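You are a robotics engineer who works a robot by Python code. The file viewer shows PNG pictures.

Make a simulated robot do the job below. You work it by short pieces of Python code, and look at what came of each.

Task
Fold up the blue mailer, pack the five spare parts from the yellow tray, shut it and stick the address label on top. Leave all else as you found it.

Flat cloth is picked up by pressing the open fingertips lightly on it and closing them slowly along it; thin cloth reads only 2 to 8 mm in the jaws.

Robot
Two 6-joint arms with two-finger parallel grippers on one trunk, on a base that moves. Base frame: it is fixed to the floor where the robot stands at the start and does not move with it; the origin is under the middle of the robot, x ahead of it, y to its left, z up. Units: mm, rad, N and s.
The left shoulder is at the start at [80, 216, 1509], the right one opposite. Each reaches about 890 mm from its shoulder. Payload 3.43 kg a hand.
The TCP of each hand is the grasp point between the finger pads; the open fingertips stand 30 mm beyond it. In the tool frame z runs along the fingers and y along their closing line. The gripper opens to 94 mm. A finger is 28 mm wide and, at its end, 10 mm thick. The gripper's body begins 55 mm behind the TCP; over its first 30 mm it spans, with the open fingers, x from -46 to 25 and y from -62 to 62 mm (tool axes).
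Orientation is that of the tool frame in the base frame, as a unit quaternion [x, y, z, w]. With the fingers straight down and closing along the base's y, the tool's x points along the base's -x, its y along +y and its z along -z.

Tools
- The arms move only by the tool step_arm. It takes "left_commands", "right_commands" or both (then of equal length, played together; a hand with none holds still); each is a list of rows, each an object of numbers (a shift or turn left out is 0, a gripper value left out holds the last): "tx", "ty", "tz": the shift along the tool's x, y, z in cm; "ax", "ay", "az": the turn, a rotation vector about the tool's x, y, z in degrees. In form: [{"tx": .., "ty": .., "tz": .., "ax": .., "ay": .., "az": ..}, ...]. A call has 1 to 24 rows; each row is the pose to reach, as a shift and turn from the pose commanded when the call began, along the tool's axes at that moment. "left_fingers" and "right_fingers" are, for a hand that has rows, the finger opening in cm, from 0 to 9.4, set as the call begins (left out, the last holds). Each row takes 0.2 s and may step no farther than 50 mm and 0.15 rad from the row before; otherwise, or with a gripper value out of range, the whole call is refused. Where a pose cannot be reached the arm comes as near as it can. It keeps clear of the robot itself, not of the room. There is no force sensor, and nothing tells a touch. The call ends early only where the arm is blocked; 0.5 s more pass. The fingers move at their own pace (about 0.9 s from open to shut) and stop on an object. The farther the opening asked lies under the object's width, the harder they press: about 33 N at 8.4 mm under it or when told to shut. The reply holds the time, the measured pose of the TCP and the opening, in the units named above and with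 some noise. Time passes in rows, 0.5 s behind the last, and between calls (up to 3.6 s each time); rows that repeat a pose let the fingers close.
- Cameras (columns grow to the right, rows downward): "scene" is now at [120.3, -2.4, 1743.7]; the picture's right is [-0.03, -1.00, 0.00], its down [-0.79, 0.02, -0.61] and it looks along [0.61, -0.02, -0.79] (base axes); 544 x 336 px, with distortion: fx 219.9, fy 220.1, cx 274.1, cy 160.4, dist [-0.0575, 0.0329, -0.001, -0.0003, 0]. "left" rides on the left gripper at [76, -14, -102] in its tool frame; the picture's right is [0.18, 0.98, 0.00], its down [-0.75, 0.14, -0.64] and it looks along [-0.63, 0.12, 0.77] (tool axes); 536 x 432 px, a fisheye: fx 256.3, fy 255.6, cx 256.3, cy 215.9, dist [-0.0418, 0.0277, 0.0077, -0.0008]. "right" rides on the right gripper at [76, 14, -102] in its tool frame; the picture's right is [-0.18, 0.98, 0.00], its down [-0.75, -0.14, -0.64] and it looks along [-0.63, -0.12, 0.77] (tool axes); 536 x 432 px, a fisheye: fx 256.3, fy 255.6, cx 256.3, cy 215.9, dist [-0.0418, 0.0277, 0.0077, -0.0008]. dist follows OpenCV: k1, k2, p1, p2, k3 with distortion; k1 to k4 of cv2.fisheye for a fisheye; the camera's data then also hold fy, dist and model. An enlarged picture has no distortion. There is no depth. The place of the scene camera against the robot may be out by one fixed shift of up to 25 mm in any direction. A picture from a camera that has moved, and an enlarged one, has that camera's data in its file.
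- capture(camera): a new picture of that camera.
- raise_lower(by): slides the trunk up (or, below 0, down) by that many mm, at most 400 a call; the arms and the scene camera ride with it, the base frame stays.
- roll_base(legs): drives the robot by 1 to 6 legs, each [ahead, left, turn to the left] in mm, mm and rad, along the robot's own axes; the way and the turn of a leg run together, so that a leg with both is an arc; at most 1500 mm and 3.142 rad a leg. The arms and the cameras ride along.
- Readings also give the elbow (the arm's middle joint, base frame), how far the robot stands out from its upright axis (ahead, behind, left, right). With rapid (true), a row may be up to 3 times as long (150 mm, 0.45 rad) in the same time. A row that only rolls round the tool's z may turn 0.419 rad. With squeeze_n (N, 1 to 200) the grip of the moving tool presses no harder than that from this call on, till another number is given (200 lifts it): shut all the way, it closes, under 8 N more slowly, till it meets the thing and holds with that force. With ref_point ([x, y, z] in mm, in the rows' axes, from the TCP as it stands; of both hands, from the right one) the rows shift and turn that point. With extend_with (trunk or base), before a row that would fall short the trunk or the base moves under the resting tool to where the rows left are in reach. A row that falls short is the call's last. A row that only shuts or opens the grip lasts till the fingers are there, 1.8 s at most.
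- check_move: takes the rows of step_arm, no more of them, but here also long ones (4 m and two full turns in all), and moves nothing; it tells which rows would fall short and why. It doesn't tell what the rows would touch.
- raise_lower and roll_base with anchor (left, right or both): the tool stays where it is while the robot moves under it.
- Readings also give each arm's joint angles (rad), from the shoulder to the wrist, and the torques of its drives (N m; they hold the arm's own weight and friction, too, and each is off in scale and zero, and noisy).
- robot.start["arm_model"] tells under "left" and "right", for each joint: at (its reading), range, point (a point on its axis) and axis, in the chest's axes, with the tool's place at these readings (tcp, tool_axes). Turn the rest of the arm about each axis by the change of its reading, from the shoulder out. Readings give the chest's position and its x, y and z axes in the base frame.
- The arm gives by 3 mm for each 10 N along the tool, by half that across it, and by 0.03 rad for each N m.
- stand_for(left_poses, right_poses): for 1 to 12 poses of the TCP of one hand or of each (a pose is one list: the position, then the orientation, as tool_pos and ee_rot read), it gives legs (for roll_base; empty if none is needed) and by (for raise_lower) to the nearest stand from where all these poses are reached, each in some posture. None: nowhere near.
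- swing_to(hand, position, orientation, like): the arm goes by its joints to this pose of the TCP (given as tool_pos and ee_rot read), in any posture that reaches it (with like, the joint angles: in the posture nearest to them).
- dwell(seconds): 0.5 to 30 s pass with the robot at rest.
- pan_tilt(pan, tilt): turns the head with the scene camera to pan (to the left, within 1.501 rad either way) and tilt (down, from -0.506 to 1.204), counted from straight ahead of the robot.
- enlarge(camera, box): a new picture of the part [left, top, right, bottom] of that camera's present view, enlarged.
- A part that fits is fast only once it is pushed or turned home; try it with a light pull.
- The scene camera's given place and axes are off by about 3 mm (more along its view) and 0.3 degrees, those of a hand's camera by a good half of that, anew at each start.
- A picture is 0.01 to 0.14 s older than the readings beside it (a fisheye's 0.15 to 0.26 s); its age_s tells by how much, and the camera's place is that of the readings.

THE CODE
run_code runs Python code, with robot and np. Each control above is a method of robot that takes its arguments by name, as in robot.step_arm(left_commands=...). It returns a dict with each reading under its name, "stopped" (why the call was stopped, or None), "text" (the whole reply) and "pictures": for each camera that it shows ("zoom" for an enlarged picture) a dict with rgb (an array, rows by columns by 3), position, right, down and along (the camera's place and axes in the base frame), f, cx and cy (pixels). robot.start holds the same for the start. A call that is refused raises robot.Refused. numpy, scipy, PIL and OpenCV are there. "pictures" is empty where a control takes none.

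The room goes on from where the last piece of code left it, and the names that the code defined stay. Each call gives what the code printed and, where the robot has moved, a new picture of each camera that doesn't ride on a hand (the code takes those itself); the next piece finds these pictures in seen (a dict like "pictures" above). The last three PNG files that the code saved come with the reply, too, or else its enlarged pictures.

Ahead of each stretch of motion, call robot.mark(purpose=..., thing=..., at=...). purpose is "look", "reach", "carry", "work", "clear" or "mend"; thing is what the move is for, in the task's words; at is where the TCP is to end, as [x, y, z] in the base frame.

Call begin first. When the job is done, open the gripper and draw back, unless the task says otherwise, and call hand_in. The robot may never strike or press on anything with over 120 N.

Request:
begin()

```text
The code runs in /workdir/runs/start0.
clock: 0.0
left_tool_pos: [484.9, 531.6, 1104.7]
left_ee_rot: [0.0, 1.0, 0.0, 0.0]
left_grip_width: 94.3
left_joint angles: [0.661, 0.511, 0.0, 1.489, 0.0, -2.0, -0.661]
left_joint torques: [0.07, 17.04, 0.05, 6.61, 0.0, -0.09, -0.25]
left_elbow: [248.4, 346.0, 1211.6]
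right_tool_pos: [423.2, -597.6, 1096.2]
right_ee_rot: [0.001, 1.0, 0.0, 0.0]
right_grip_width: 93.9
right_joint angles: [0.84, 0.504, 0.0, 1.475, 0.0, -1.979, -0.84]
right_joint torques: [-0.47, 19.56, 0.04, 6.68, 0.19, -0.14, -0.13]
right_elbow: [219.1, -370.3, 1210.2]
trunk travel left (down, up): [-840.0, 0.0]
robot x, y, heading: [3.7, 1.6, -0.003]
stands out: [540.0, 332.0, 593.0, 660.0]
chest position: [-0.1, -0.7, 1508.1]
chest axes: [[1.0, 0.0, -0.0002], [0.0, 1.0, 0.0], [0.0002, 0.0, 1.0]]
head pan, tilt: [-0.026, 0.915]
at 0 s; pictures: scene
```

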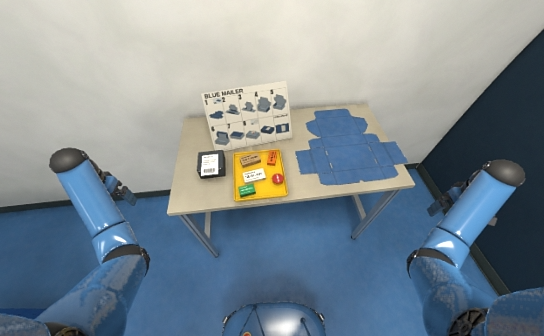

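```python
print(robot.start.keys())
print(robot.start['arm_model'])
from PIL import Image
def save(p,name):
    Image.fromarray(p['rgb']).save(name)
for i,b in enumerate([[195,75,300,155],[285,95,420,200],[185,140,300,210]]):
    r=robot.enlarge(camera='scene',box=b)
    p=r['pictures']['zoom']
    print({k:v for k,v in p.items() if k!='rgb'},p['rgb'].shape)
    save(p,f'z{i}.png')
```

```text
dict_keys(['stopped', 'text', 'clock', 'left_tool_pos', 'left_ee_rot', 'left_grip_width', 'left_joint angles', 'left_joint torques', 'left_elbow', 'right_tool_pos', 'right_ee_rot', 'right_grip_width', 'right_joint angles', 'right_joint torques', 'right_elbow', 'trunk travel left (down, up)', 'robot x, y, heading', 'stands out', 'chest position', 'chest axes', 'head pan, tilt', 'pictures', 'arm_model'])
{'left': {'at': [0.66096, 0.51191, 0.0, 1.48894, 0.0, -2.00102, -0.66096], 'range': [[-1.8675, 1.8675], [-1.15192, 2.16421], [0.0, 0.0], [0.03491, 2.56563], [-2.86234, 2.86234], [-2.00713, 2.00713], [-3.00197, 3.00197]], 'point': [[79.6, 215.7, 102.1], [79.7, 215.7, 0.2], [121.7, 248.4, -94.6], [245.4, 344.5, -297.6], [330.4, 410.6, -288.8], [485.4, 531.1, -198.7], [485.4, 531.1, -268.7]], 'axis': [[-0.0002, 0.0, 1.0], [0.6139, -0.7894, 0.0002], [0.0, 0.0, 0.0], [0.6139, -0.7894, 0.0002], [-0.7174, -0.558, -0.4172], [0.6139, -0.7894, 0.0001], [-0.0002, 0.0, 1.0]], 'slides': [False, False, False, False, False, False, False], 'tcp': [485.4, 531.1, -403.7], 'tool_axes': [[-1.0, 0.0, -0.0002], [0.0, 1.0, 0.0], [0.0002, 0.0, -1.0]]}, 'right': {'at': [0.83898, 0.50492, 0.0, 1.47411, -0.00017, -1.9792, -0.83898], 'range': [[-1.8675, 1.8675], [-1.15192, 2.16421], [0.0, 0.0], [0.03491, 2.56563], [-2.86234, 2.86234], [-2.00713, 2.00713], [-3.00197, 3.00197]], 'point': [[79.6, -215.6, 102.1],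 [79.7, -215.6, 0.2], [114.8, -254.7, -94.9], [218.5, -370.2, -299.0], [290.7, -450.5, -292.6], [423.1, -597.9, -206.8], [423.1, -597.9, -276.8]], 'axis': [[0.0002, 0.0, -1.0], [-0.7439, -0.6682, -0.0002], [0.0, 0.0, 0.0], [-0.7439, -0.6682, -0.0002], [0.6132, -0.6828, 0.3973], [-0.744, -0.6682, -0.0001], [0.0002, -0.0001, -1.0]], 'slides': [False, False, False, False, False, False, False], 'tcp': [423.1, -597.9, -411.8], 'tool_axes': [[-1.0, 0.0001, -0.0002], [0.0001, 1.0, -0.0001], [0.0002, -0.0001, -1.0]]}}
{'position': array([ 120.3,   -2.4, 1743.7]), 'right': array([-0.0263, -0.9997,  0.    ]), 'down': array([-0.7919,  0.0209, -0.6103]), 'along': array([ 0.6101, -0.0161, -0.7921]), 'f': 904.0, 'cx': 382.9, 'cy': 355.0, 'age_s': 0.04} (333, 544, 3)
{'position': array([ 120.3,   -2.4, 1743.7]), 'right': array([-0.0263, -0.9997,  0.    ]), 'down': array([-0.7919,  0.0209, -0.6103]), 'along': array([ 0.6101, -0.0161, -0.7921]), 'f': 682.4, 'cx': 23.7, 'cy': 206.8, 'age_s': 0.04} (333, 544, 3)
{'position': array([ 120.3,   -2.4, 1743.7]), 'right': array([-0.0263, -0.9997,  0.    ]), 'down': array([-0.7919,  0.0209, -0.6103]), 'along': array([ 0.6101, -0.0161, -0.7921]), 'f': 1030.5, 'cx': 422.0, 'cy': 96.7, 'age_s': 0.04} (333, 544, 3)
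at 0 s; pictures: z0.png, z1.png, z2.png
```

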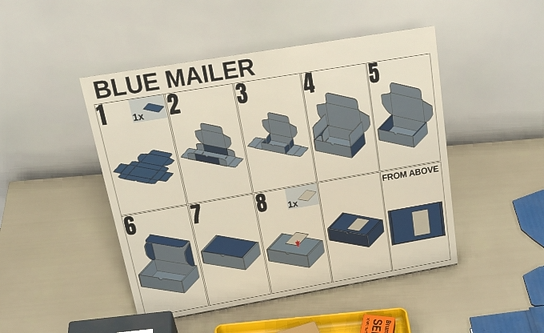

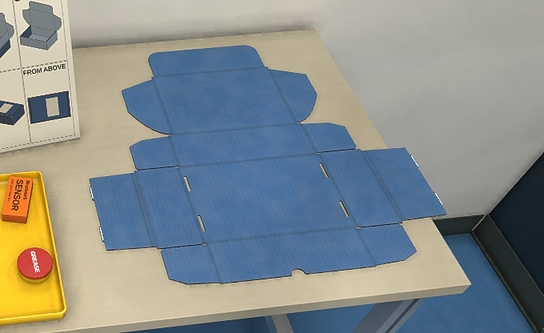

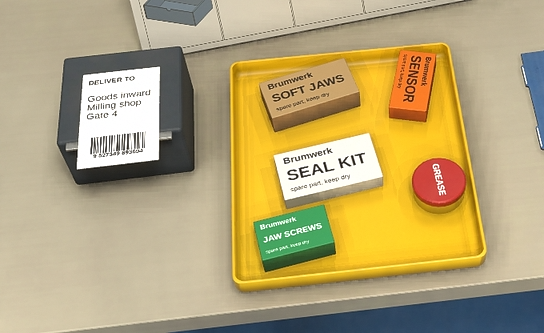

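```python
for i,b in enumerate([[200,88,250,122],[240,84,292,118],[205,115,255,150]]):
    r=robot.enlarge(camera='scene',box=b)
    p=r['pictures']['zoom']
    Image.fromarray(p['rgb']).resize((1088,666),Image.LANCZOS).save(f'z{i}.png')
```

```text
at 0 s; pictures: z0.png, z1.png, z2.png
```

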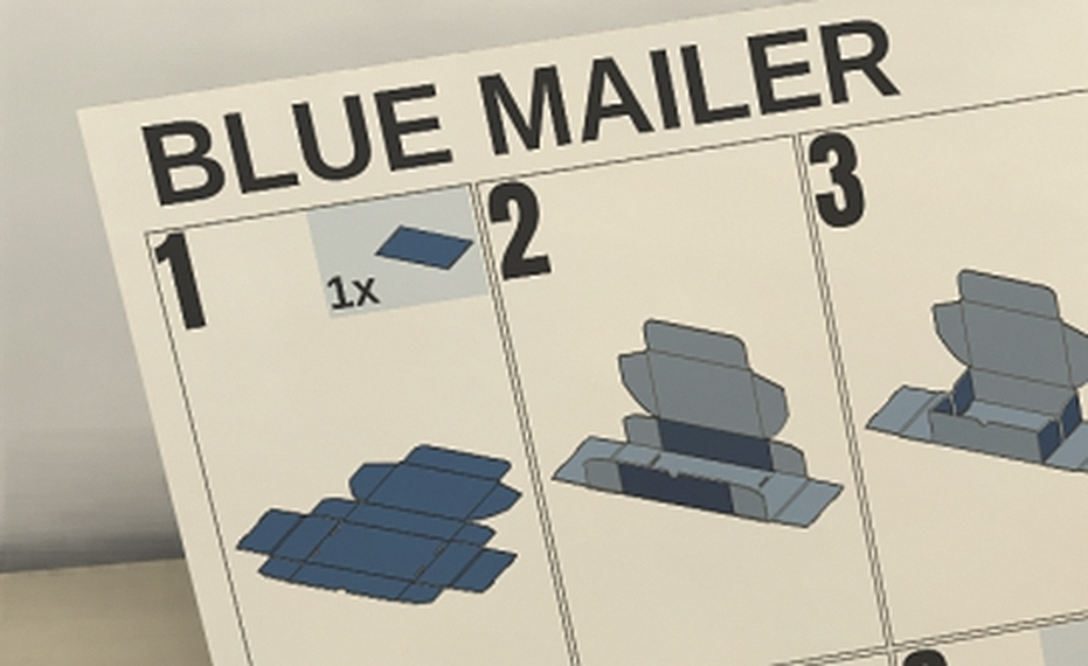

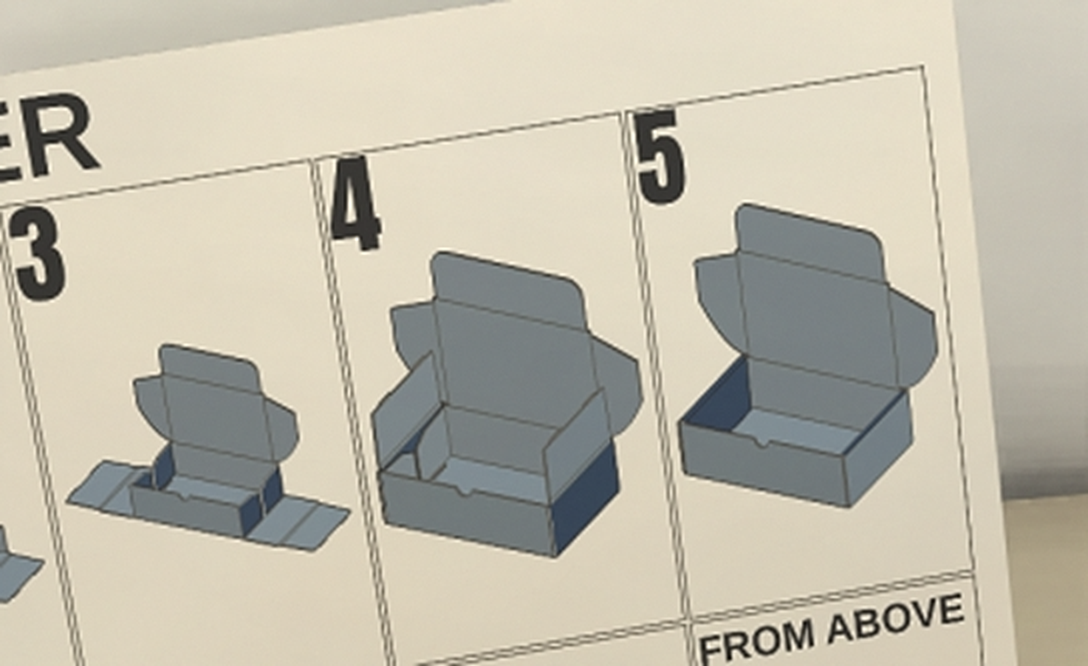

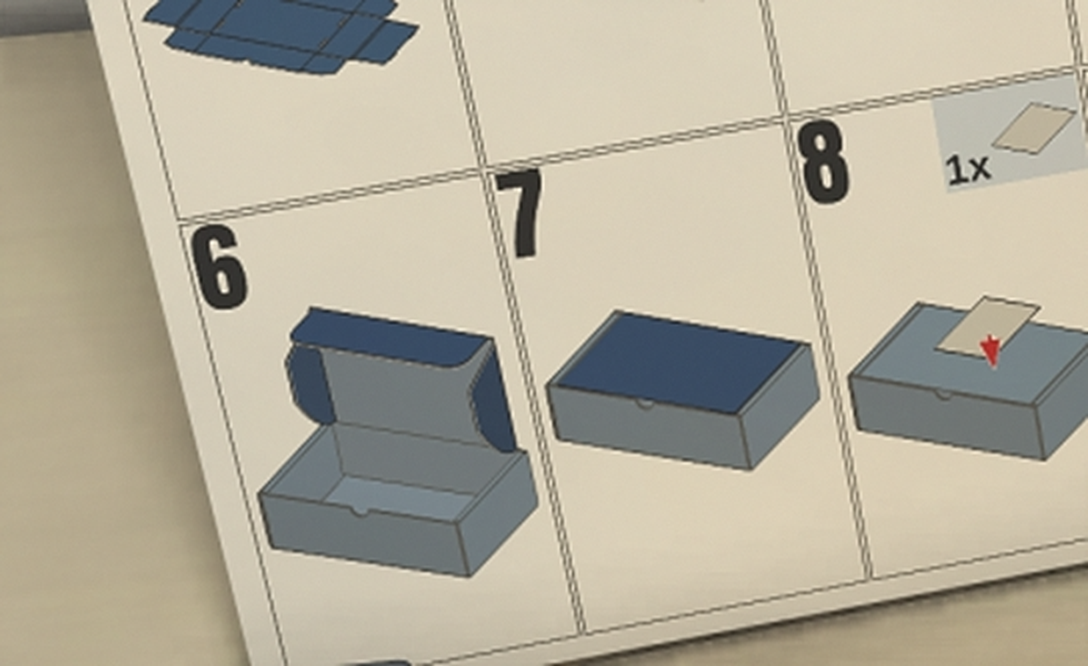

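```python
for i,b in enumerate([[245,108,295,142],[290,135,360,190],[350,135,420,190]]):
    r=robot.enlarge(camera='scene',box=b)
    p=r['pictures']['zoom']
    Image.fromarray(p['rgb']).resize((1088,666),Image.LANCZOS).save(f'z{i}.png')
```

```text
at 0 s; pictures: z0.png, z1.png, z2.png
```

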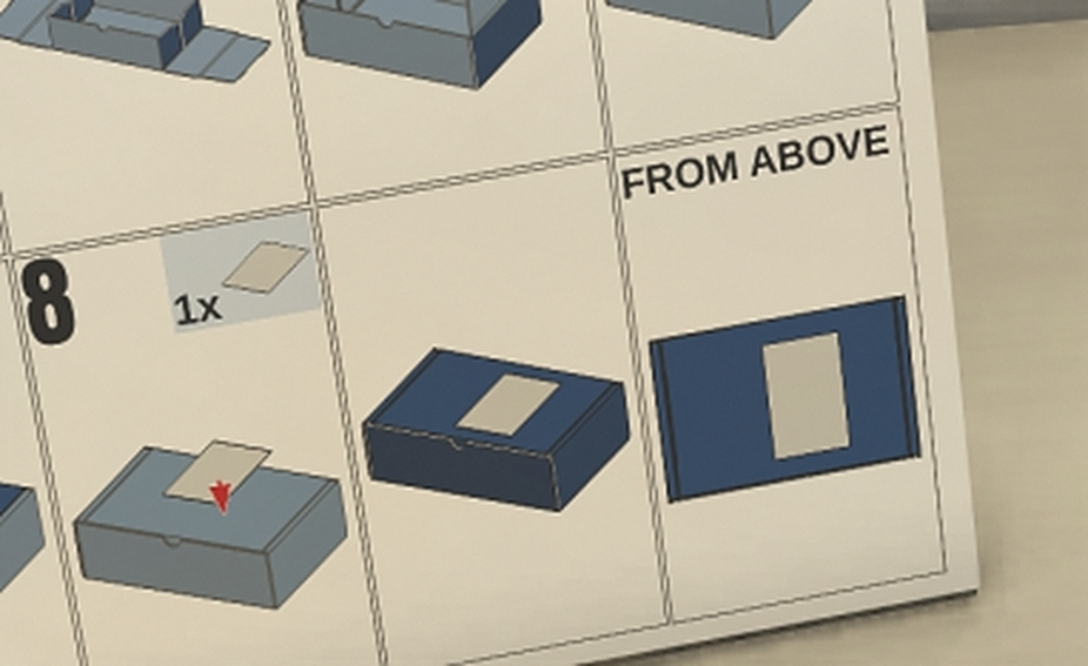

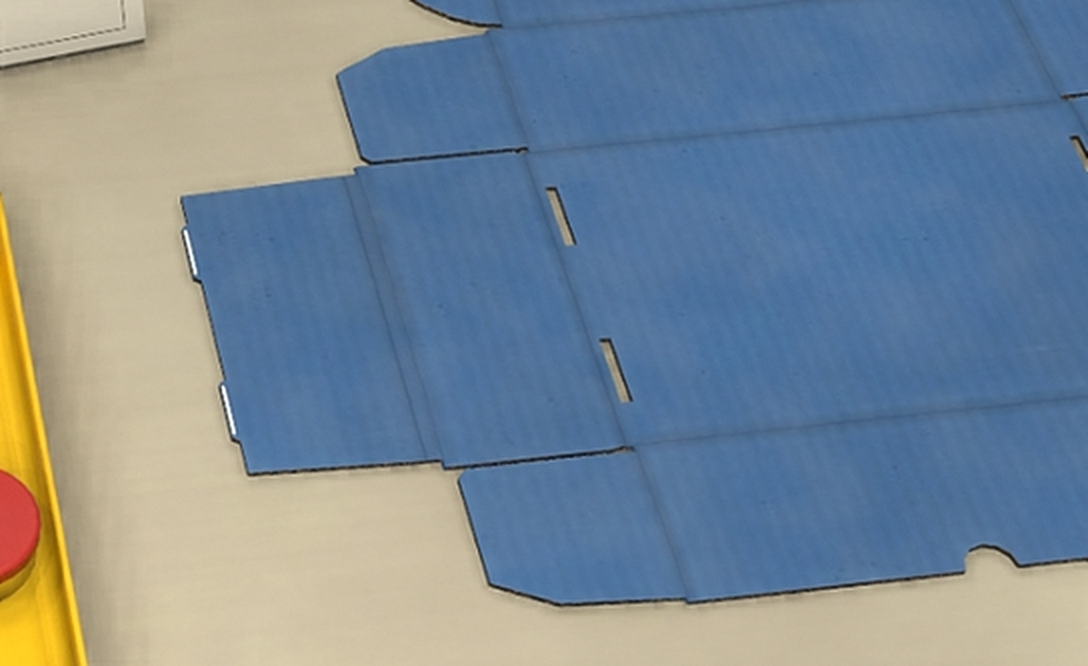

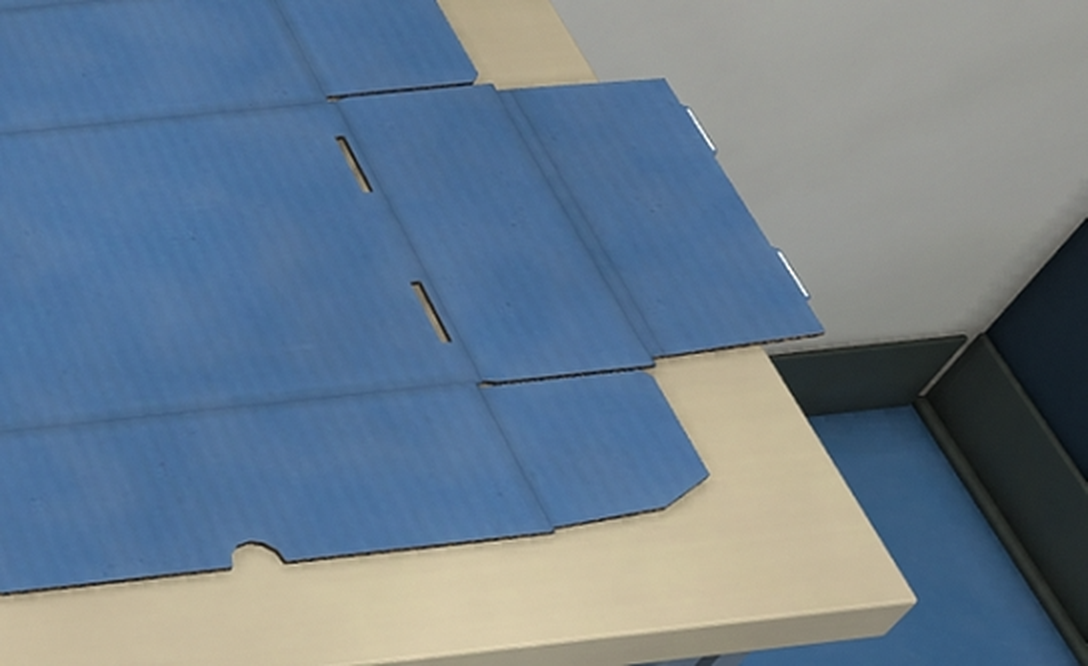

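```python
P0={}
for c in ['left','right','scene']:
    r=robot.capture(camera=c)
    p=r['pictures'][c]
    P0[c]=p
    print({k:v for k,v in p.items() if k!='rgb'},p['rgb'].shape)
    h,w=p['rgb'].shape[:2]
    Image.fromarray(p['rgb']).resize((2*w,2*h),Image.LANCZOS).save(f'{c}.png')
print(r['text'])
```

```text
{'position': array([ 409.9,  515.9, 1207.1]), 'right': array([-1.831e-01,  9.831e-01, -3.000e-04]), 'down': array([0.7532, 0.1404, 0.6427]), 'along': array([ 0.6319,  0.1175, -0.7661]), 'f': 256.3, 'cx': 256.3, 'cy': 215.9, 'fy': 255.6, 'dist': array([-0.0418,  0.0277,  0.0077, -0.0008]), 'model': 'fisheye', 'age_s': 0.156} (432, 536, 3)
{'position': array([ 347.3, -583.5, 1200.3]), 'right': array([1.829e-01, 9.831e-01, 7.000e-04]), 'down': array([ 0.7541, -0.1408,  0.6415]), 'along': array([ 0.6308, -0.1168, -0.7672]), 'f': 256.3, 'cx': 256.3, 'cy': 215.9, 'fy': 255.6, 'dist': array([-0.0418,  0.0277,  0.0077, -0.0008]), 'model': 'fisheye', 'age_s': 0.211} (432, 536, 3)
{'position': array([ 120.3,   -2.4, 1743.7]), 'right': array([-0.0263, -0.9997,  0.    ]), 'down': array([-0.7919,  0.0209, -0.6103]), 'along': array([ 0.6101, -0.0161, -0.7921]), 'f': 219.9, 'cx': 274.1, 'cy': 160.4, 'fy': 220.1, 'dist': array([-0.0575,  0.0329, -0.001 , -0.0003,  0.    ]), 'model': 'radial', 'age_s': 0.04} (336, 544, 3)
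taken
at 0 s; pictures: left.png, right.png, scene.png
```

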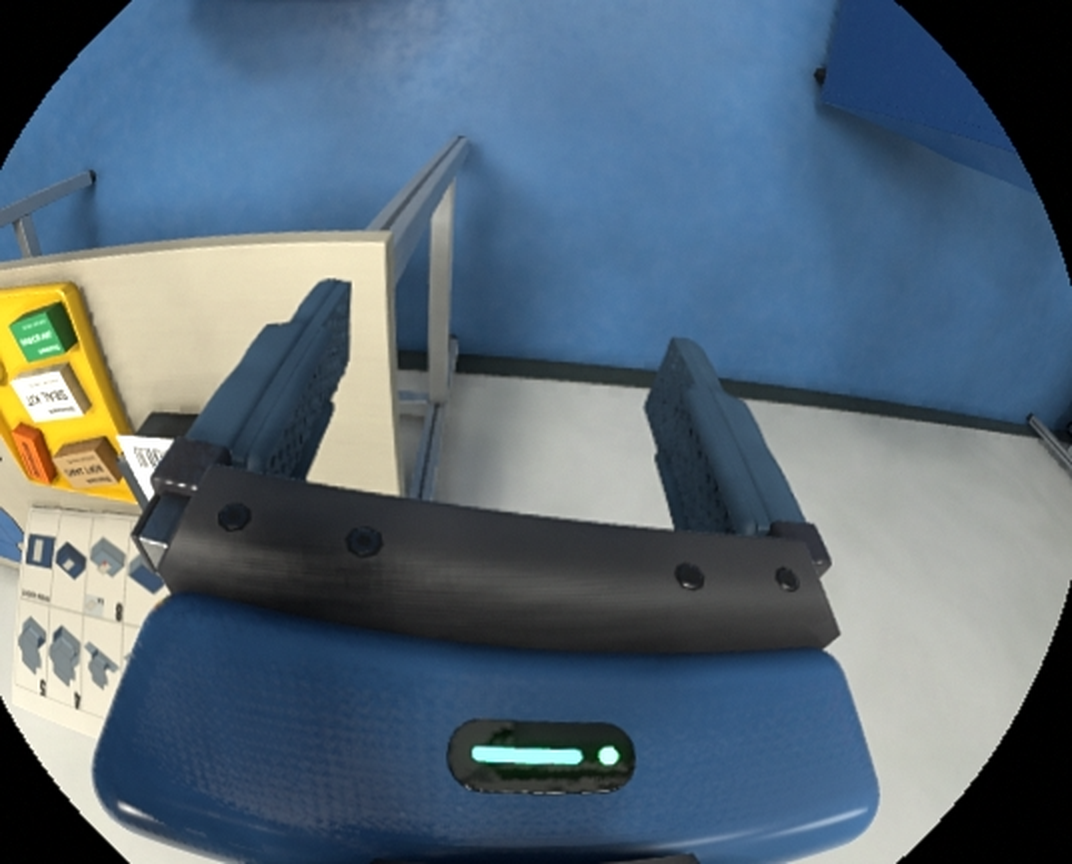

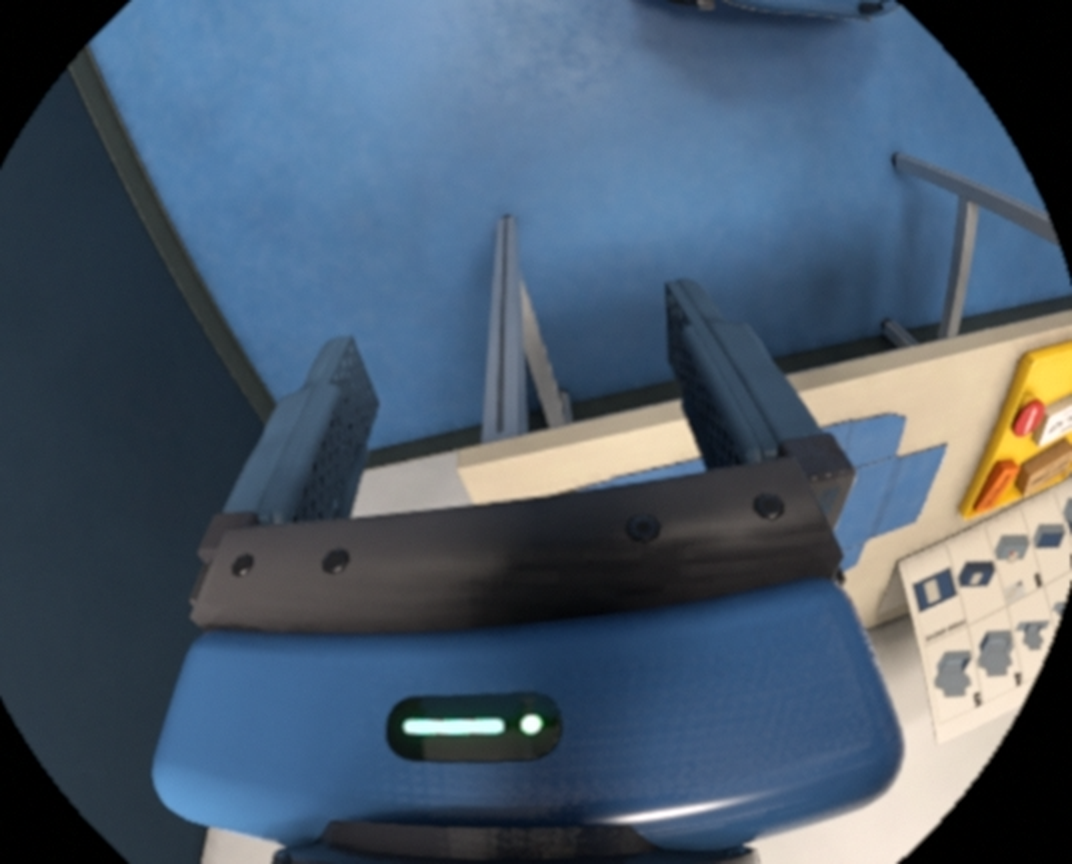

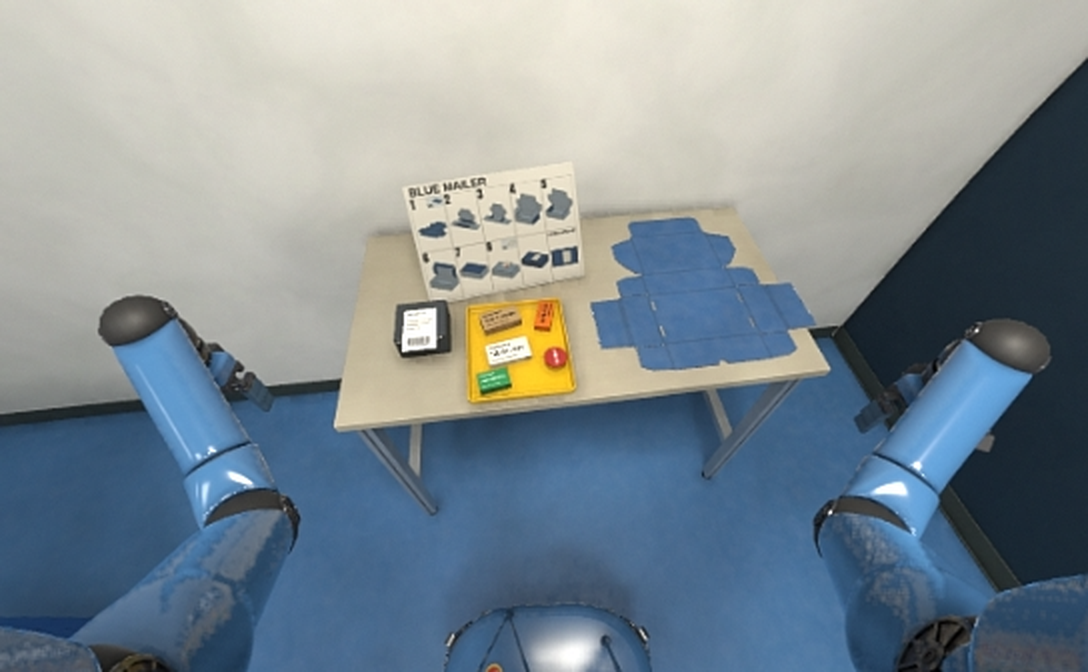

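```python
import cv2, numpy as np
from scipy.spatial.transform import Rotation as Rot, Slerp
from PIL import Image, ImageDraw
np.set_printoptions(precision=1,suppress=True,linewidth=160)
def camR(p): return np.stack([p['right'],p['down'],p['along']],1)
def camK(p): return np.array([[p['f'],0,p['cx']],[0,p.get('fy',p['f']),p['cy']],[0,0,1.]])
def ray(p,u,v):
    pts=np.array([[[u,v]]],float)
    m=p.get('model')
    if m=='fisheye': n=cv2.fisheye.undistortPoints(pts,camK(p),np.array(p['dist'],float))[0,0]
    elif m=='radial': n=cv2.undistortPoints(pts,camK(p),np.array(p['dist'],float))[0,0]
    else: n=np.array([(u-p['cx'])/p['f'],(v-p['cy'])/p.get('fy',p['f'])])
    d=camR(p)@np.array([n[0],n[1],1.]); return np.array(p['position'],float),d/np.linalg.norm(d)
def proj(p,X):
    X=np.atleast_2d(np.array(X,float)); c=(X-p['position'])@camR(p)
    m=p.get('model'); fy=p.get('fy',p['f'])
    if m=='fisheye':
        r=np.hypot(c[:,0],c[:,1])+1e-9; th=np.arctan2(r,c[:,2]); k=p['dist']
        td=th*(1+k[0]*th**2+k[1]*th**4+k[2]*th**6+k[3]*th**8)
        x=c[:,0]/r*td; y=c[:,1]/r*td
    else:
        x=c[:,0]/c[:,2]; y=c[:,1]/c[:,2]
        if m=='radial':
            k1,k2,p1,p2,k3=p['dist']; r2=x*x+y*y; s=1+k1*r2+k2*r2**2+k3*r2**3
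            x,y=x*s+2*p1*x*y+p2*(r2+2*x*x), y*s+p1*(r2+2*y*y)+2*p2*x*y
    return np.stack([x*p['f']+p['cx'],y*fy+p['cy']],1)
def onz(p,u,v,z):
    o,d=ray(p,u,v); return o+d*(z-o[2])/d[2]
def tri(rays):
    A=np.zeros((3,3));b=np.zeros(3)
    for o,d in rays:
        M=np.eye(3)-np.outer(d,d);A+=M;b+=M@o
    X=np.linalg.solve(A,b)
    return X,[round(float(np.linalg.norm(np.cross(X-o,d))),1) for o,d in rays]
def zoom(c,box,name=None,k=2):
    p=robot.enlarge(camera=c,box=[int(b) for b in box])['pictures']['zoom']
    if name:
        h,w=p['rgb'].shape[:2]; Image.fromarray(p['rgb']).resize((k*w,k*h),Image.LANCZOS).save(name)
    return p
def cap(c,name=None,k=2):
    p=robot.capture(camera=c)['pictures'][c]
    if name:
        h,w=p['rgb'].shape[:2]; Image.fromarray(p['rgb']).resize((k*w,k*h),Image.LANCZOS).save(name)
    return p
def uv(u,v,k=2): return ((u+.5)/k-.5,(v+.5)/k-.5)
ZL=zoom('left',[0,100,220,290],'a.png')
ZR=zoom('right',[380,130,536,300],'b.png')
ZS=zoom('scene',[160,130,320,225],'c.png')
for z in (ZL,ZR,ZS): print(z['rgb'].shape)
```

```text
(536, 536, 3)
(536, 536, 3)
(333, 544, 3)
at 0 s; pictures: a.png, b.png, c.png
```

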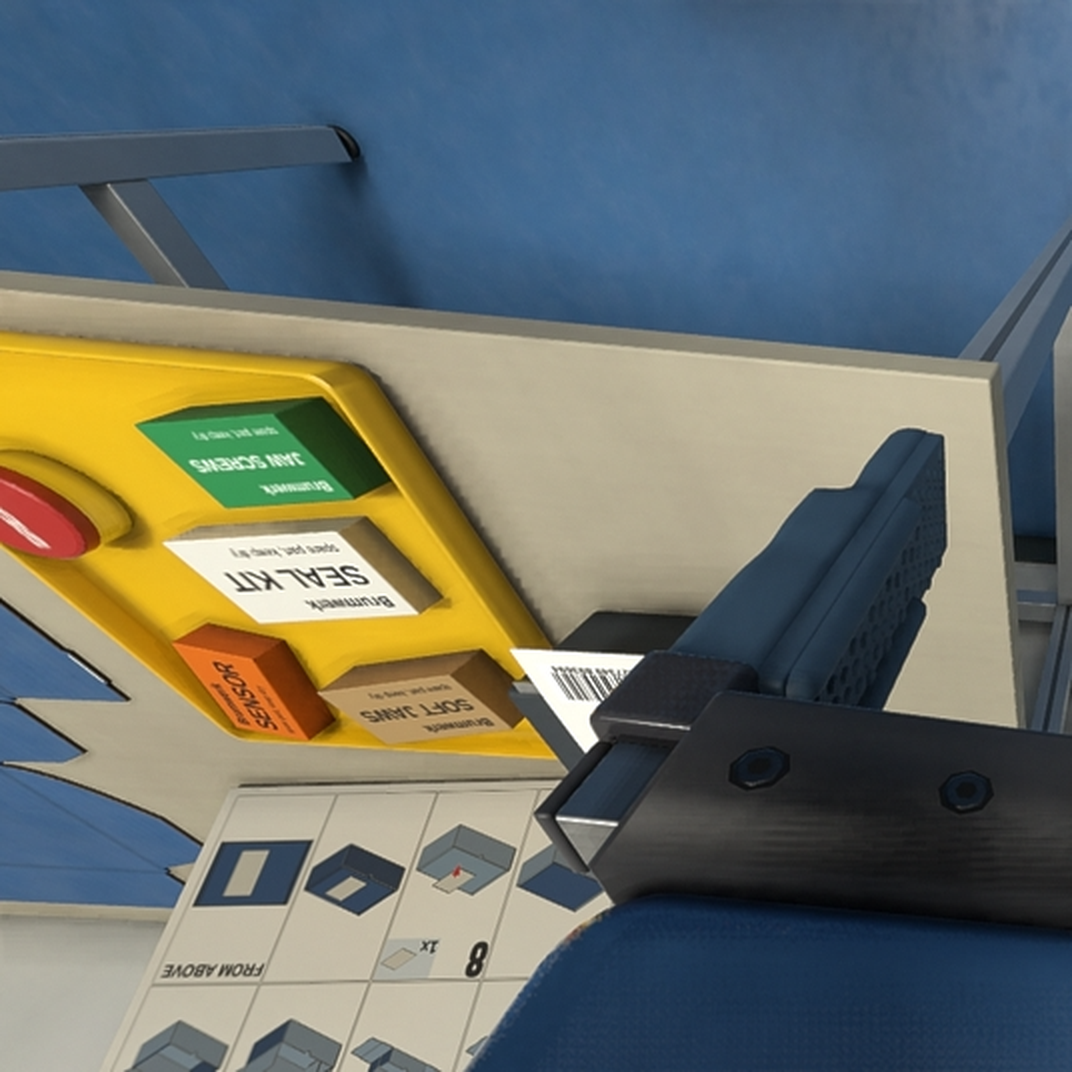

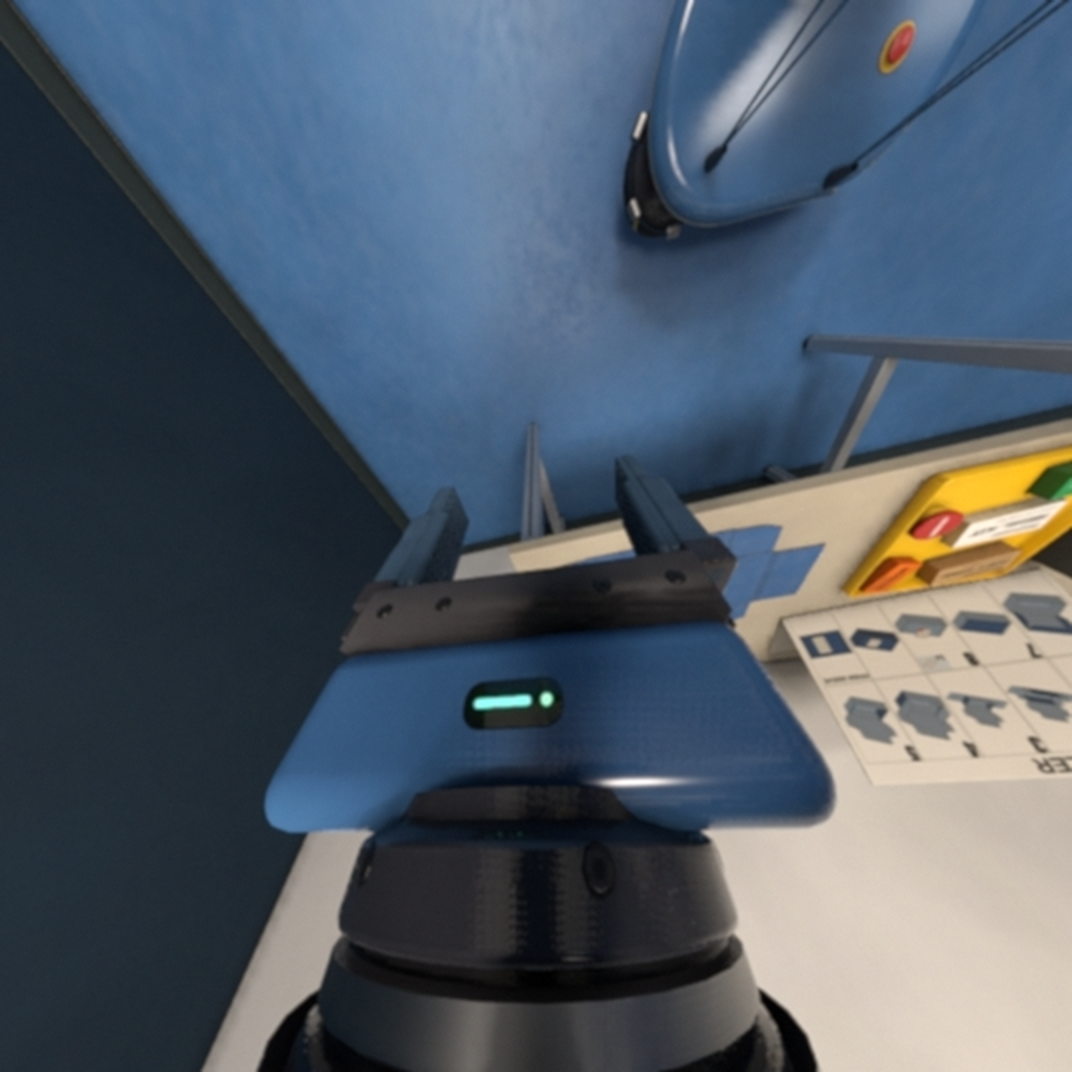

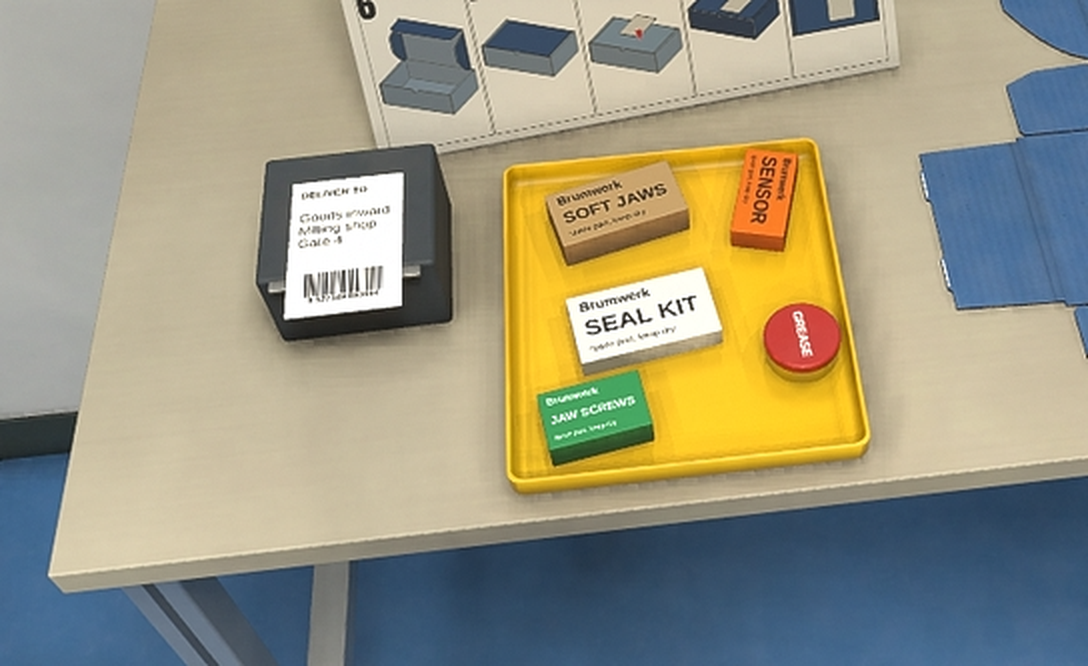

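```python
def R2(p,u,v,k=2): return ray(p,*uv(u,v,k))
ZS2=zoom('scene',[350,135,420,190]); ZS1=zoom('scene',[290,135,360,190])
print('tableFL',tri([R2(ZL,990,378),R2(ZS,48,575)]))
print('tableFR',tri([R2(P0['right'],459,462),R2(ZS2,916,600)]))
print('blank tip',tri([R2(P0['right'],947,444),R2(ZS1,249,473)]))
print('blank tip far',tri([R2(P0['right'],918,519),R2(ZS1,181,198),R2(ZL,128,697)]))
for n,a,b in [('gFR',(136,424),(653,425)),('gFL',(275,409),(549,447)),('gBL',(350,499),(538,391)),('gBR',(226,507),(640,369)),
 ('sFR',(163,543),(723,327)),('sFL',(337,532),(581,361)),('sBL',(421,613),(565,298)),('sBR',(258,622),(703,266)),('labelFR',(510,649),(402,305))]:
    print(n,tri([R2(ZL,*a),R2(ZS,*b)]))
```

```text
tableFL (array([528.6, 449.8, 866.2]), [6.5, 6.5])
tableFR (array([ 634.6, -683. ,  873.5]), [5.1, 5.1])
blank tip (array([ 711.2, -147.5,  876.8]), [7.9, 7.9])
blank tip far (array([ 852.7, -131.2,  879.6]), [3.5, 8.3, 5.3])
gFR (array([607. ,  67.1, 904.2]), [7.9, 7.9])
gFL (array([590.2, 133.3, 903.7]), [5.5, 5.5])
gBL (array([632. , 143.6, 906.2]), [6.7, 6.7])
gBR (array([649.2,  77.1, 904.3]), [7.4, 7.4])
sFR (array([684. ,  21.8, 899.7]), [7.2, 7.2])
sFL (array([659.1, 117.6, 899.9]), [7.2, 7.2])
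sBL (array([711.2, 132.2, 899.6]), [7.3, 7.3])
sBR (array([735.2,  36.1, 900.6]), [7.2, 7.2])
labelFR (array([673.7, 230.5, 952. ]), [8.5, 8.5])
at 0 s; pictures: 017_zoom.png, 018_zoom.png
```

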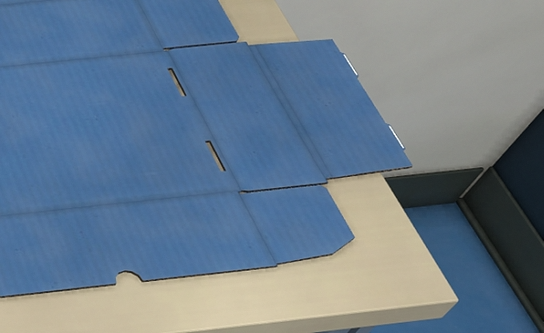

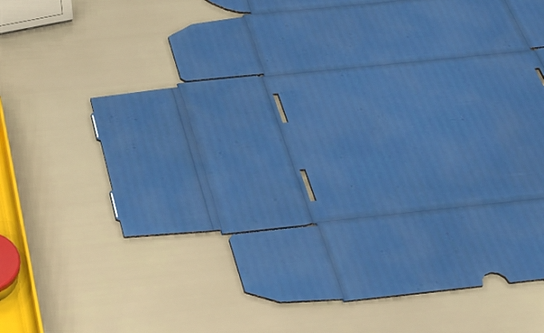

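```python
from scipy.optimize import least_squares
ZC=zoom('scene',[195,75,300,155],'c.png')
ZR=zoom('right',[400,170,530,300],'b.png')
Image.fromarray(P0['right']['rgb'][150:380,400:536]).resize((136*5,230*5),Image.LANCZOS).save('a.png')
```

```text
at 0 s; pictures: c.png, b.png, a.png
```

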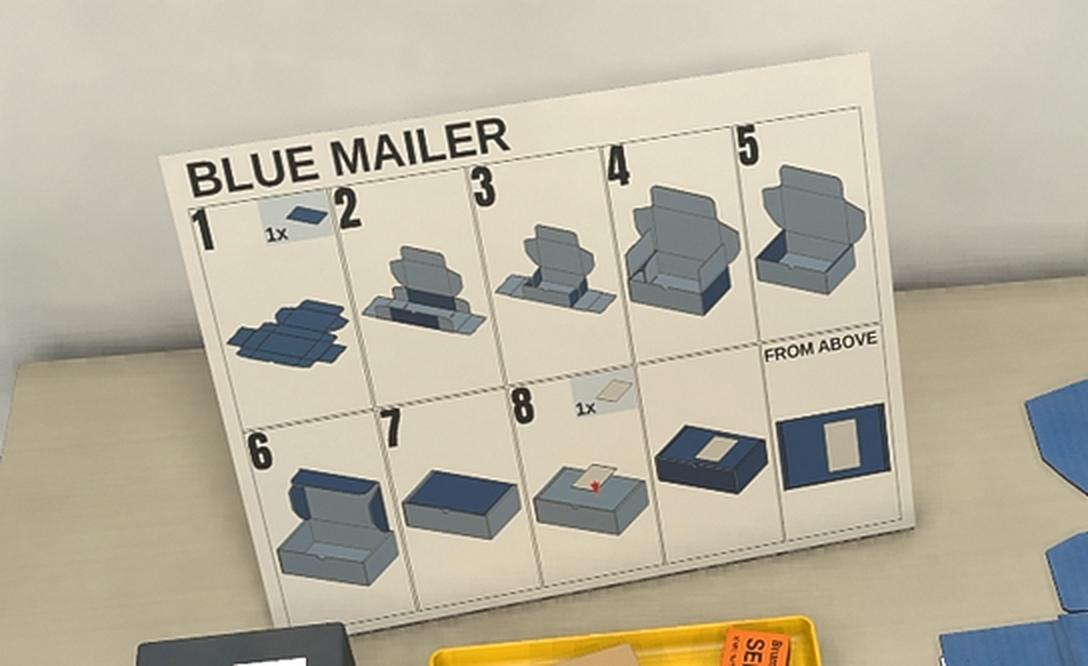

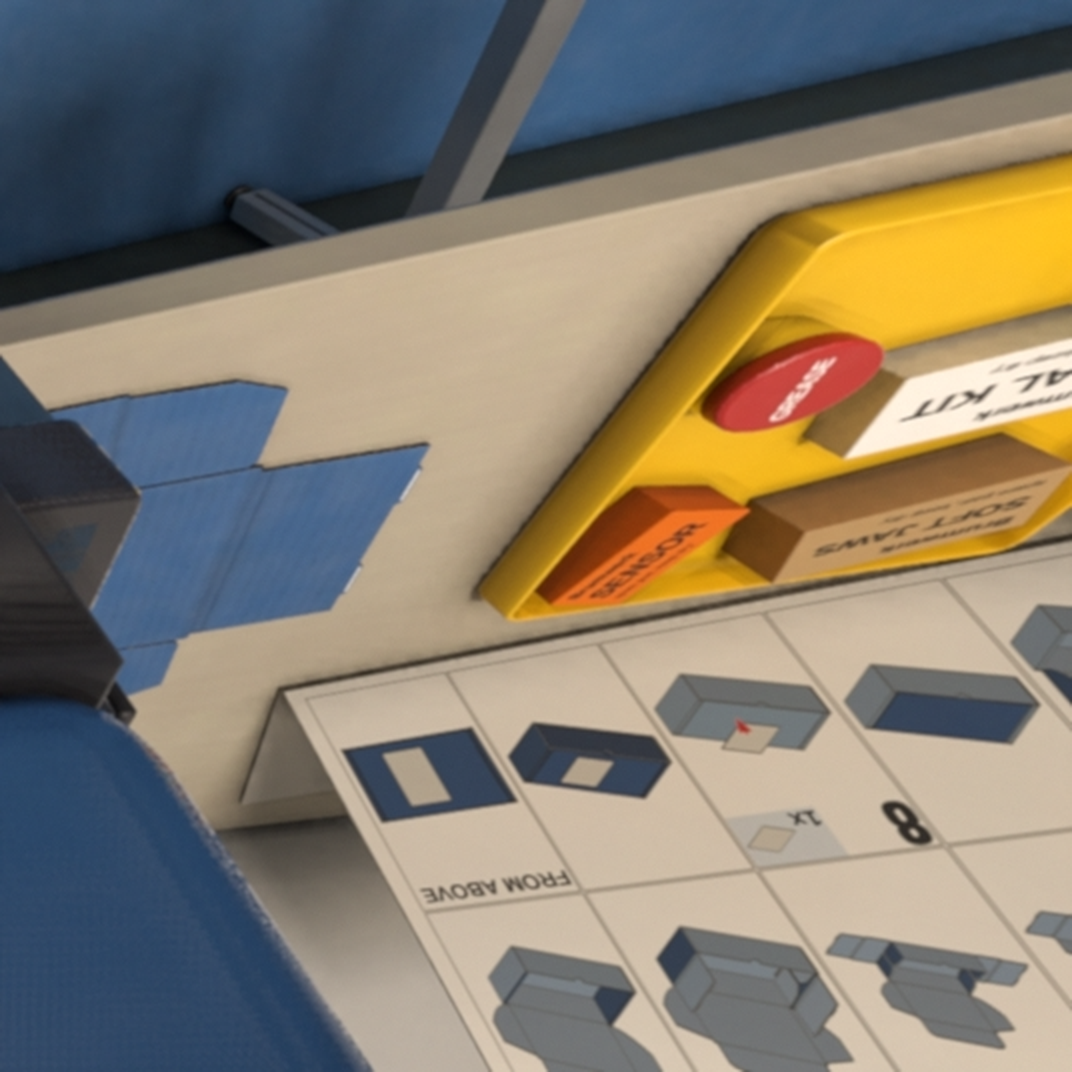

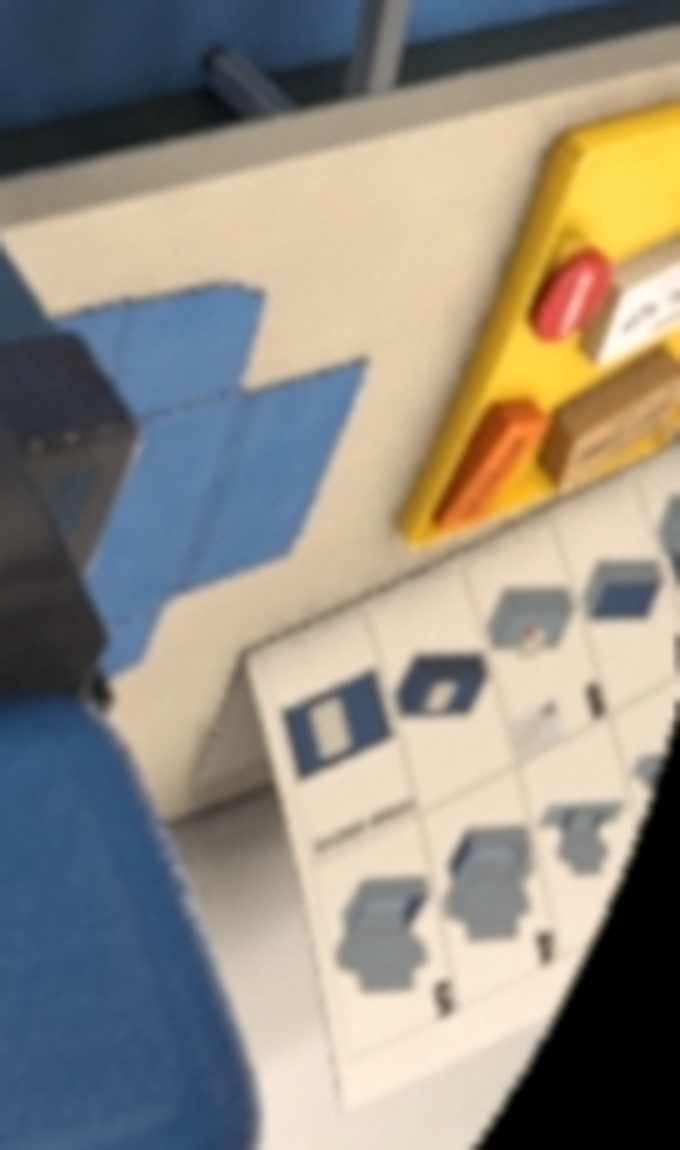

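```python
obs=[ # (list of (cam,pic,u,v), on_table_level)
([('r',ZR,427,911),('s',ZC,879,323),('l',ZL,141,981)],None),
([('r',ZR,585,891),('s',ZC,761,343),('l',ZL,261,982)],None),
([('r',ZR,755,869),('s',ZC,636,364),('l',ZL,372,982)],None),
([('r',ZR,343,747),('s',ZC,891,471),('l',ZL,222,842)],None),
([('r',ZR,472,728),('s',ZC,786,490),('l',ZL,309,840)],None),
([('r',ZR,517,801),('s',ZC,777,420),('l',ZL,280,904)],None),
([('r',ZR,383,822),('s',ZC,884,403),('l',ZL,193,907)],None),
([('r',ZR,904,379),('s',ZS,723,327),('l',ZL,163,543)],None),
([('r',ZR,846,457),('s',ZS,703,266),('l',ZL,258,622)],None),
([('r',ZR,428,445),('s',ZS1,249,472)],2.),
([('r',ZR,331,608),('s',ZS1,181,198),('l',ZL,128,697)],2.),
([('r',ZR,285,388),('s',ZS1,490,584)],2.),
([('r',ZR,238,381),('s',ZS1,560,603)],2.),
([('l',ZL,990,378),('s',ZS,48,575)],0.),
([('r',P0['right'],459,462),('s',ZS2,916,600)],0.),
([('l',ZL,136,424),('s',ZS,653,425)],None),([('l',ZL,350,499),('s',ZS,538,391)],None),([('l',ZL,510,649),('s',ZS,402,305)],None),
]
def resid(x,out=False):
    sh={'s':x[0:3],'l':x[3:6],'r':x[6:9]}; ro={'s':x[9:12],'l':x[12:15],'r':x[15:18]}; zt=x[18]
    res=[];Xs=[]
    for ob,lev in obs:
        rays=[]
        for c,p,u,v in ob:
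            o,d=R2(p,u,v); rays.append((o+sh[c],Rot.from_rotvec(ro[c]).apply(d)))
        X,_=tri(rays); Xs.append(X)
        for o,d in rays: res+=list(np.cross(X-o,d)/0.8)
        if lev is not None: res.append((X[2]-zt-lev)/1.0)
    res+=list(x[0:3]/15)+list(x[3:9]/1.8)+list(x[9:12]/0.004)+list(x[12:18]/0.003)
    return Xs if out else np.array(res)
x0=np.zeros(19);x0[18]=870
s=least_squares(resid,x0,x_scale=[1]*9+[.001]*9+[1])
print(s.x[:9],np.degrees(s.x[9:18])*10,s.x[18],np.sqrt(np.mean(s.fun**2)))
cov=np.linalg.inv(s.jac.T@s.jac);print(np.sqrt(np.diag(cov))[[0,1,2,18]])
SH=s.x[:3].copy(); SR=s.x[9:12].copy(); ZT=s.x[18]
print(np.array(resid(s.x,True)))
def fix(p):
    q=dict(p); q['position']=p['position']+SH
    for k in ('right','down','along'): q[k]=Rot.from_rotvec(SR).apply(p[k])
    return q
def ortho(p,xr,yr,z,s=2.0):
    xs=np.arange(xr[1],xr[0],-1/s); ys=np.arange(yr[1],yr[0],-1/s)
    X,Y=np.meshgrid(xs,ys,indexing='ij')
    m=proj(p,np.stack([X.ravel(),Y.ravel(),np.full(X.size,z)],1)).astype(np.float32).reshape(X.shape+(2,))
    return cv2.remap(p['rgb'],m[...,0],m[...,1],cv2.INTER_CUBIC)
ZB=zoom('scene',[290,100,415,190])
Image.fromarray(ortho(fix(ZB),(580,1200),(-750,-100),ZT+2,1.8)).save('a.png')
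```

```text
[ 7.2 -0.6 17.2  0.4 -0.3 -1.3 -0.5  0.3  1.1] [ 0.7  0.6 -1.  -0.3  0.8  0.7 -0.4 -1.1  0.6] 879.4655118966929 0.6572018889005014
[2.7 4.1 2.9 2.1]
[[1012.2 -100.  1005.7]
 [ 998.8  -22.2 1004.4]
 [ 982.5   55.7 1004.1]
 [ 968.3 -106.3  920.8]
 [ 952.3  -38.1  921.9]
 [ 973.9  -33.4  961.1]
 [ 991.  -101.5  960.2]
 [ 691.7   20.6  900.8]
 [ 743.3   34.9  901.7]
 [ 717.2 -147.5  882. ]
 [ 859.5 -132.4  881.8]
 [ 663.1 -236.2  880.9]
 [ 653.3 -261.6  881.8]
 [ 530.3  451.2  879.6]
 [ 639.4 -685.5  878.8]
 [ 613.8   67.2  906.3]
 [ 638.7  144.2  908.8]
 [ 681.2  231.1  954.3]]
at 0 s; pictures: a.png
```

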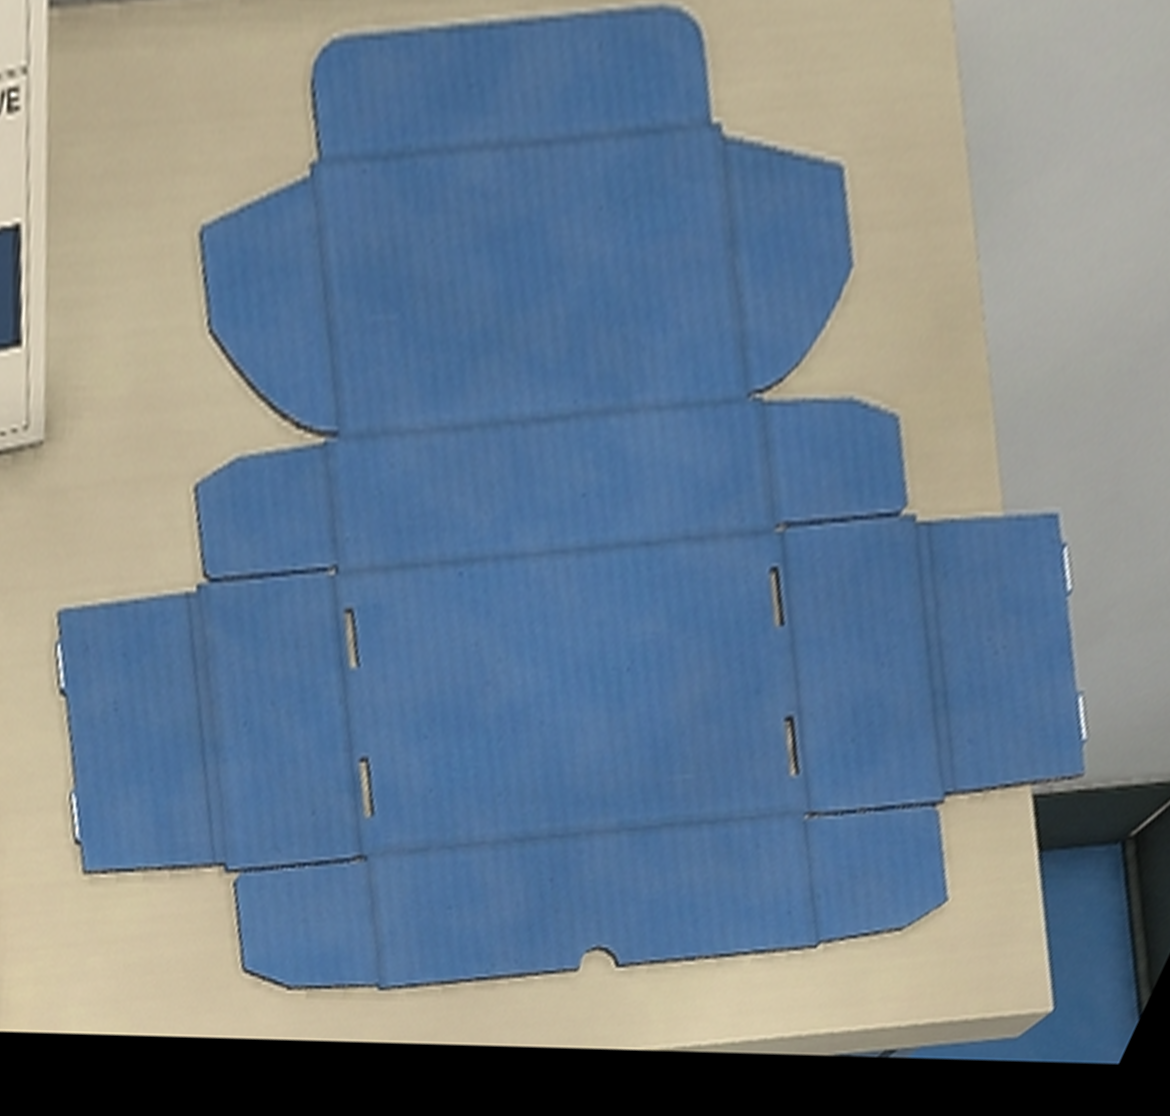

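```python
S0=fix(P0['scene'])
for n,(u,v),z in [('room corner',(836,335),0),('dark wall base',(990,575),0),('back wall base',(300,392),0),('legFR',(706,477),0),('legFL',(433,513),0),('tableBR',(735,208),ZT),('tableBL',(370,237),ZT),('base front',(545,603),300)]:
    print(n,onz(S0,*uv(u,v),z))
def frame(c,yaw): 
    T=np.eye(4);T[:3,:3]=Rot.from_euler('z',yaw,degrees=True).as_matrix();T[:3,3]=c;return T
def orthoF(p,T,ur,vr,w,s=2.0,grid=20,name=None):
    us=np.arange(ur[1],ur[0],-1/s); vs=np.arange(vr[1],vr[0],-1/s)
    U,V=np.meshgrid(us,vs,indexing='ij')
    X=np.stack([U.ravel(),V.ravel(),np.full(U.size,w)],1)@T[:3,:3].T+T[:3,3]
    m=proj(p,X).astype(np.float32).reshape(U.shape+(2,))
    im=cv2.remap(p['rgb'],m[...,0],m[...,1],cv2.INTER_CUBIC)
    if grid:
        for u in range(int(np.ceil(ur[0]/grid))*grid,int(ur[1])+1,grid):
            r=int(round((ur[1]-u)*s)); cv2.putText(im,str(u),(2,r+4),0,0.4,(255,0,0),1)
            for v in range(int(np.ceil(vr[0]/grid))*grid,int(vr[1])+1,grid):
                c=int(round((vr[1]-v)*s)); cv2.circle(im,(c,r),1,(255,0,0),-1)
        for v in range(int(np.ceil(vr[0]/grid))*grid,int(vr[1])+1,grid):
            c=int(round((vr[1]-v)*s)); cv2.putText(im,str(v),(c-12,12),0,0.4,(255,0,0),1)
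    if name: Image.fromarray(im).save(name)
    return im
B0=frame([814.4,-418.3,ZT],5.5)
orthoF(fix(zoom('scene',[340,135,420,192])),B0,(-210,170),(-300,20),2,3,name='a.png')
orthoF(fix(zoom('scene',[300,100,380,150])),B0,(60,400),(-260,200),2,2.5,name='b.png')
zoom('scene',[415,150,530,240],'c.png')
```

```text
room corner [ 1351.1 -1479.      0. ]
dark wall base [  302.2 -1568.3     0. ]
back wall base [1106.5 1107.1    0. ]
legFR [ 675.2 -647.7    0. ]
legFL [569.8 429.2  -0. ]
tableBR [1243.5 -629.3  879.5]
tableBL [1138.9  506.   879.5]
base front [240.1   6.  300. ]
at 0 s; pictures: a.png, b.png, c.png
```

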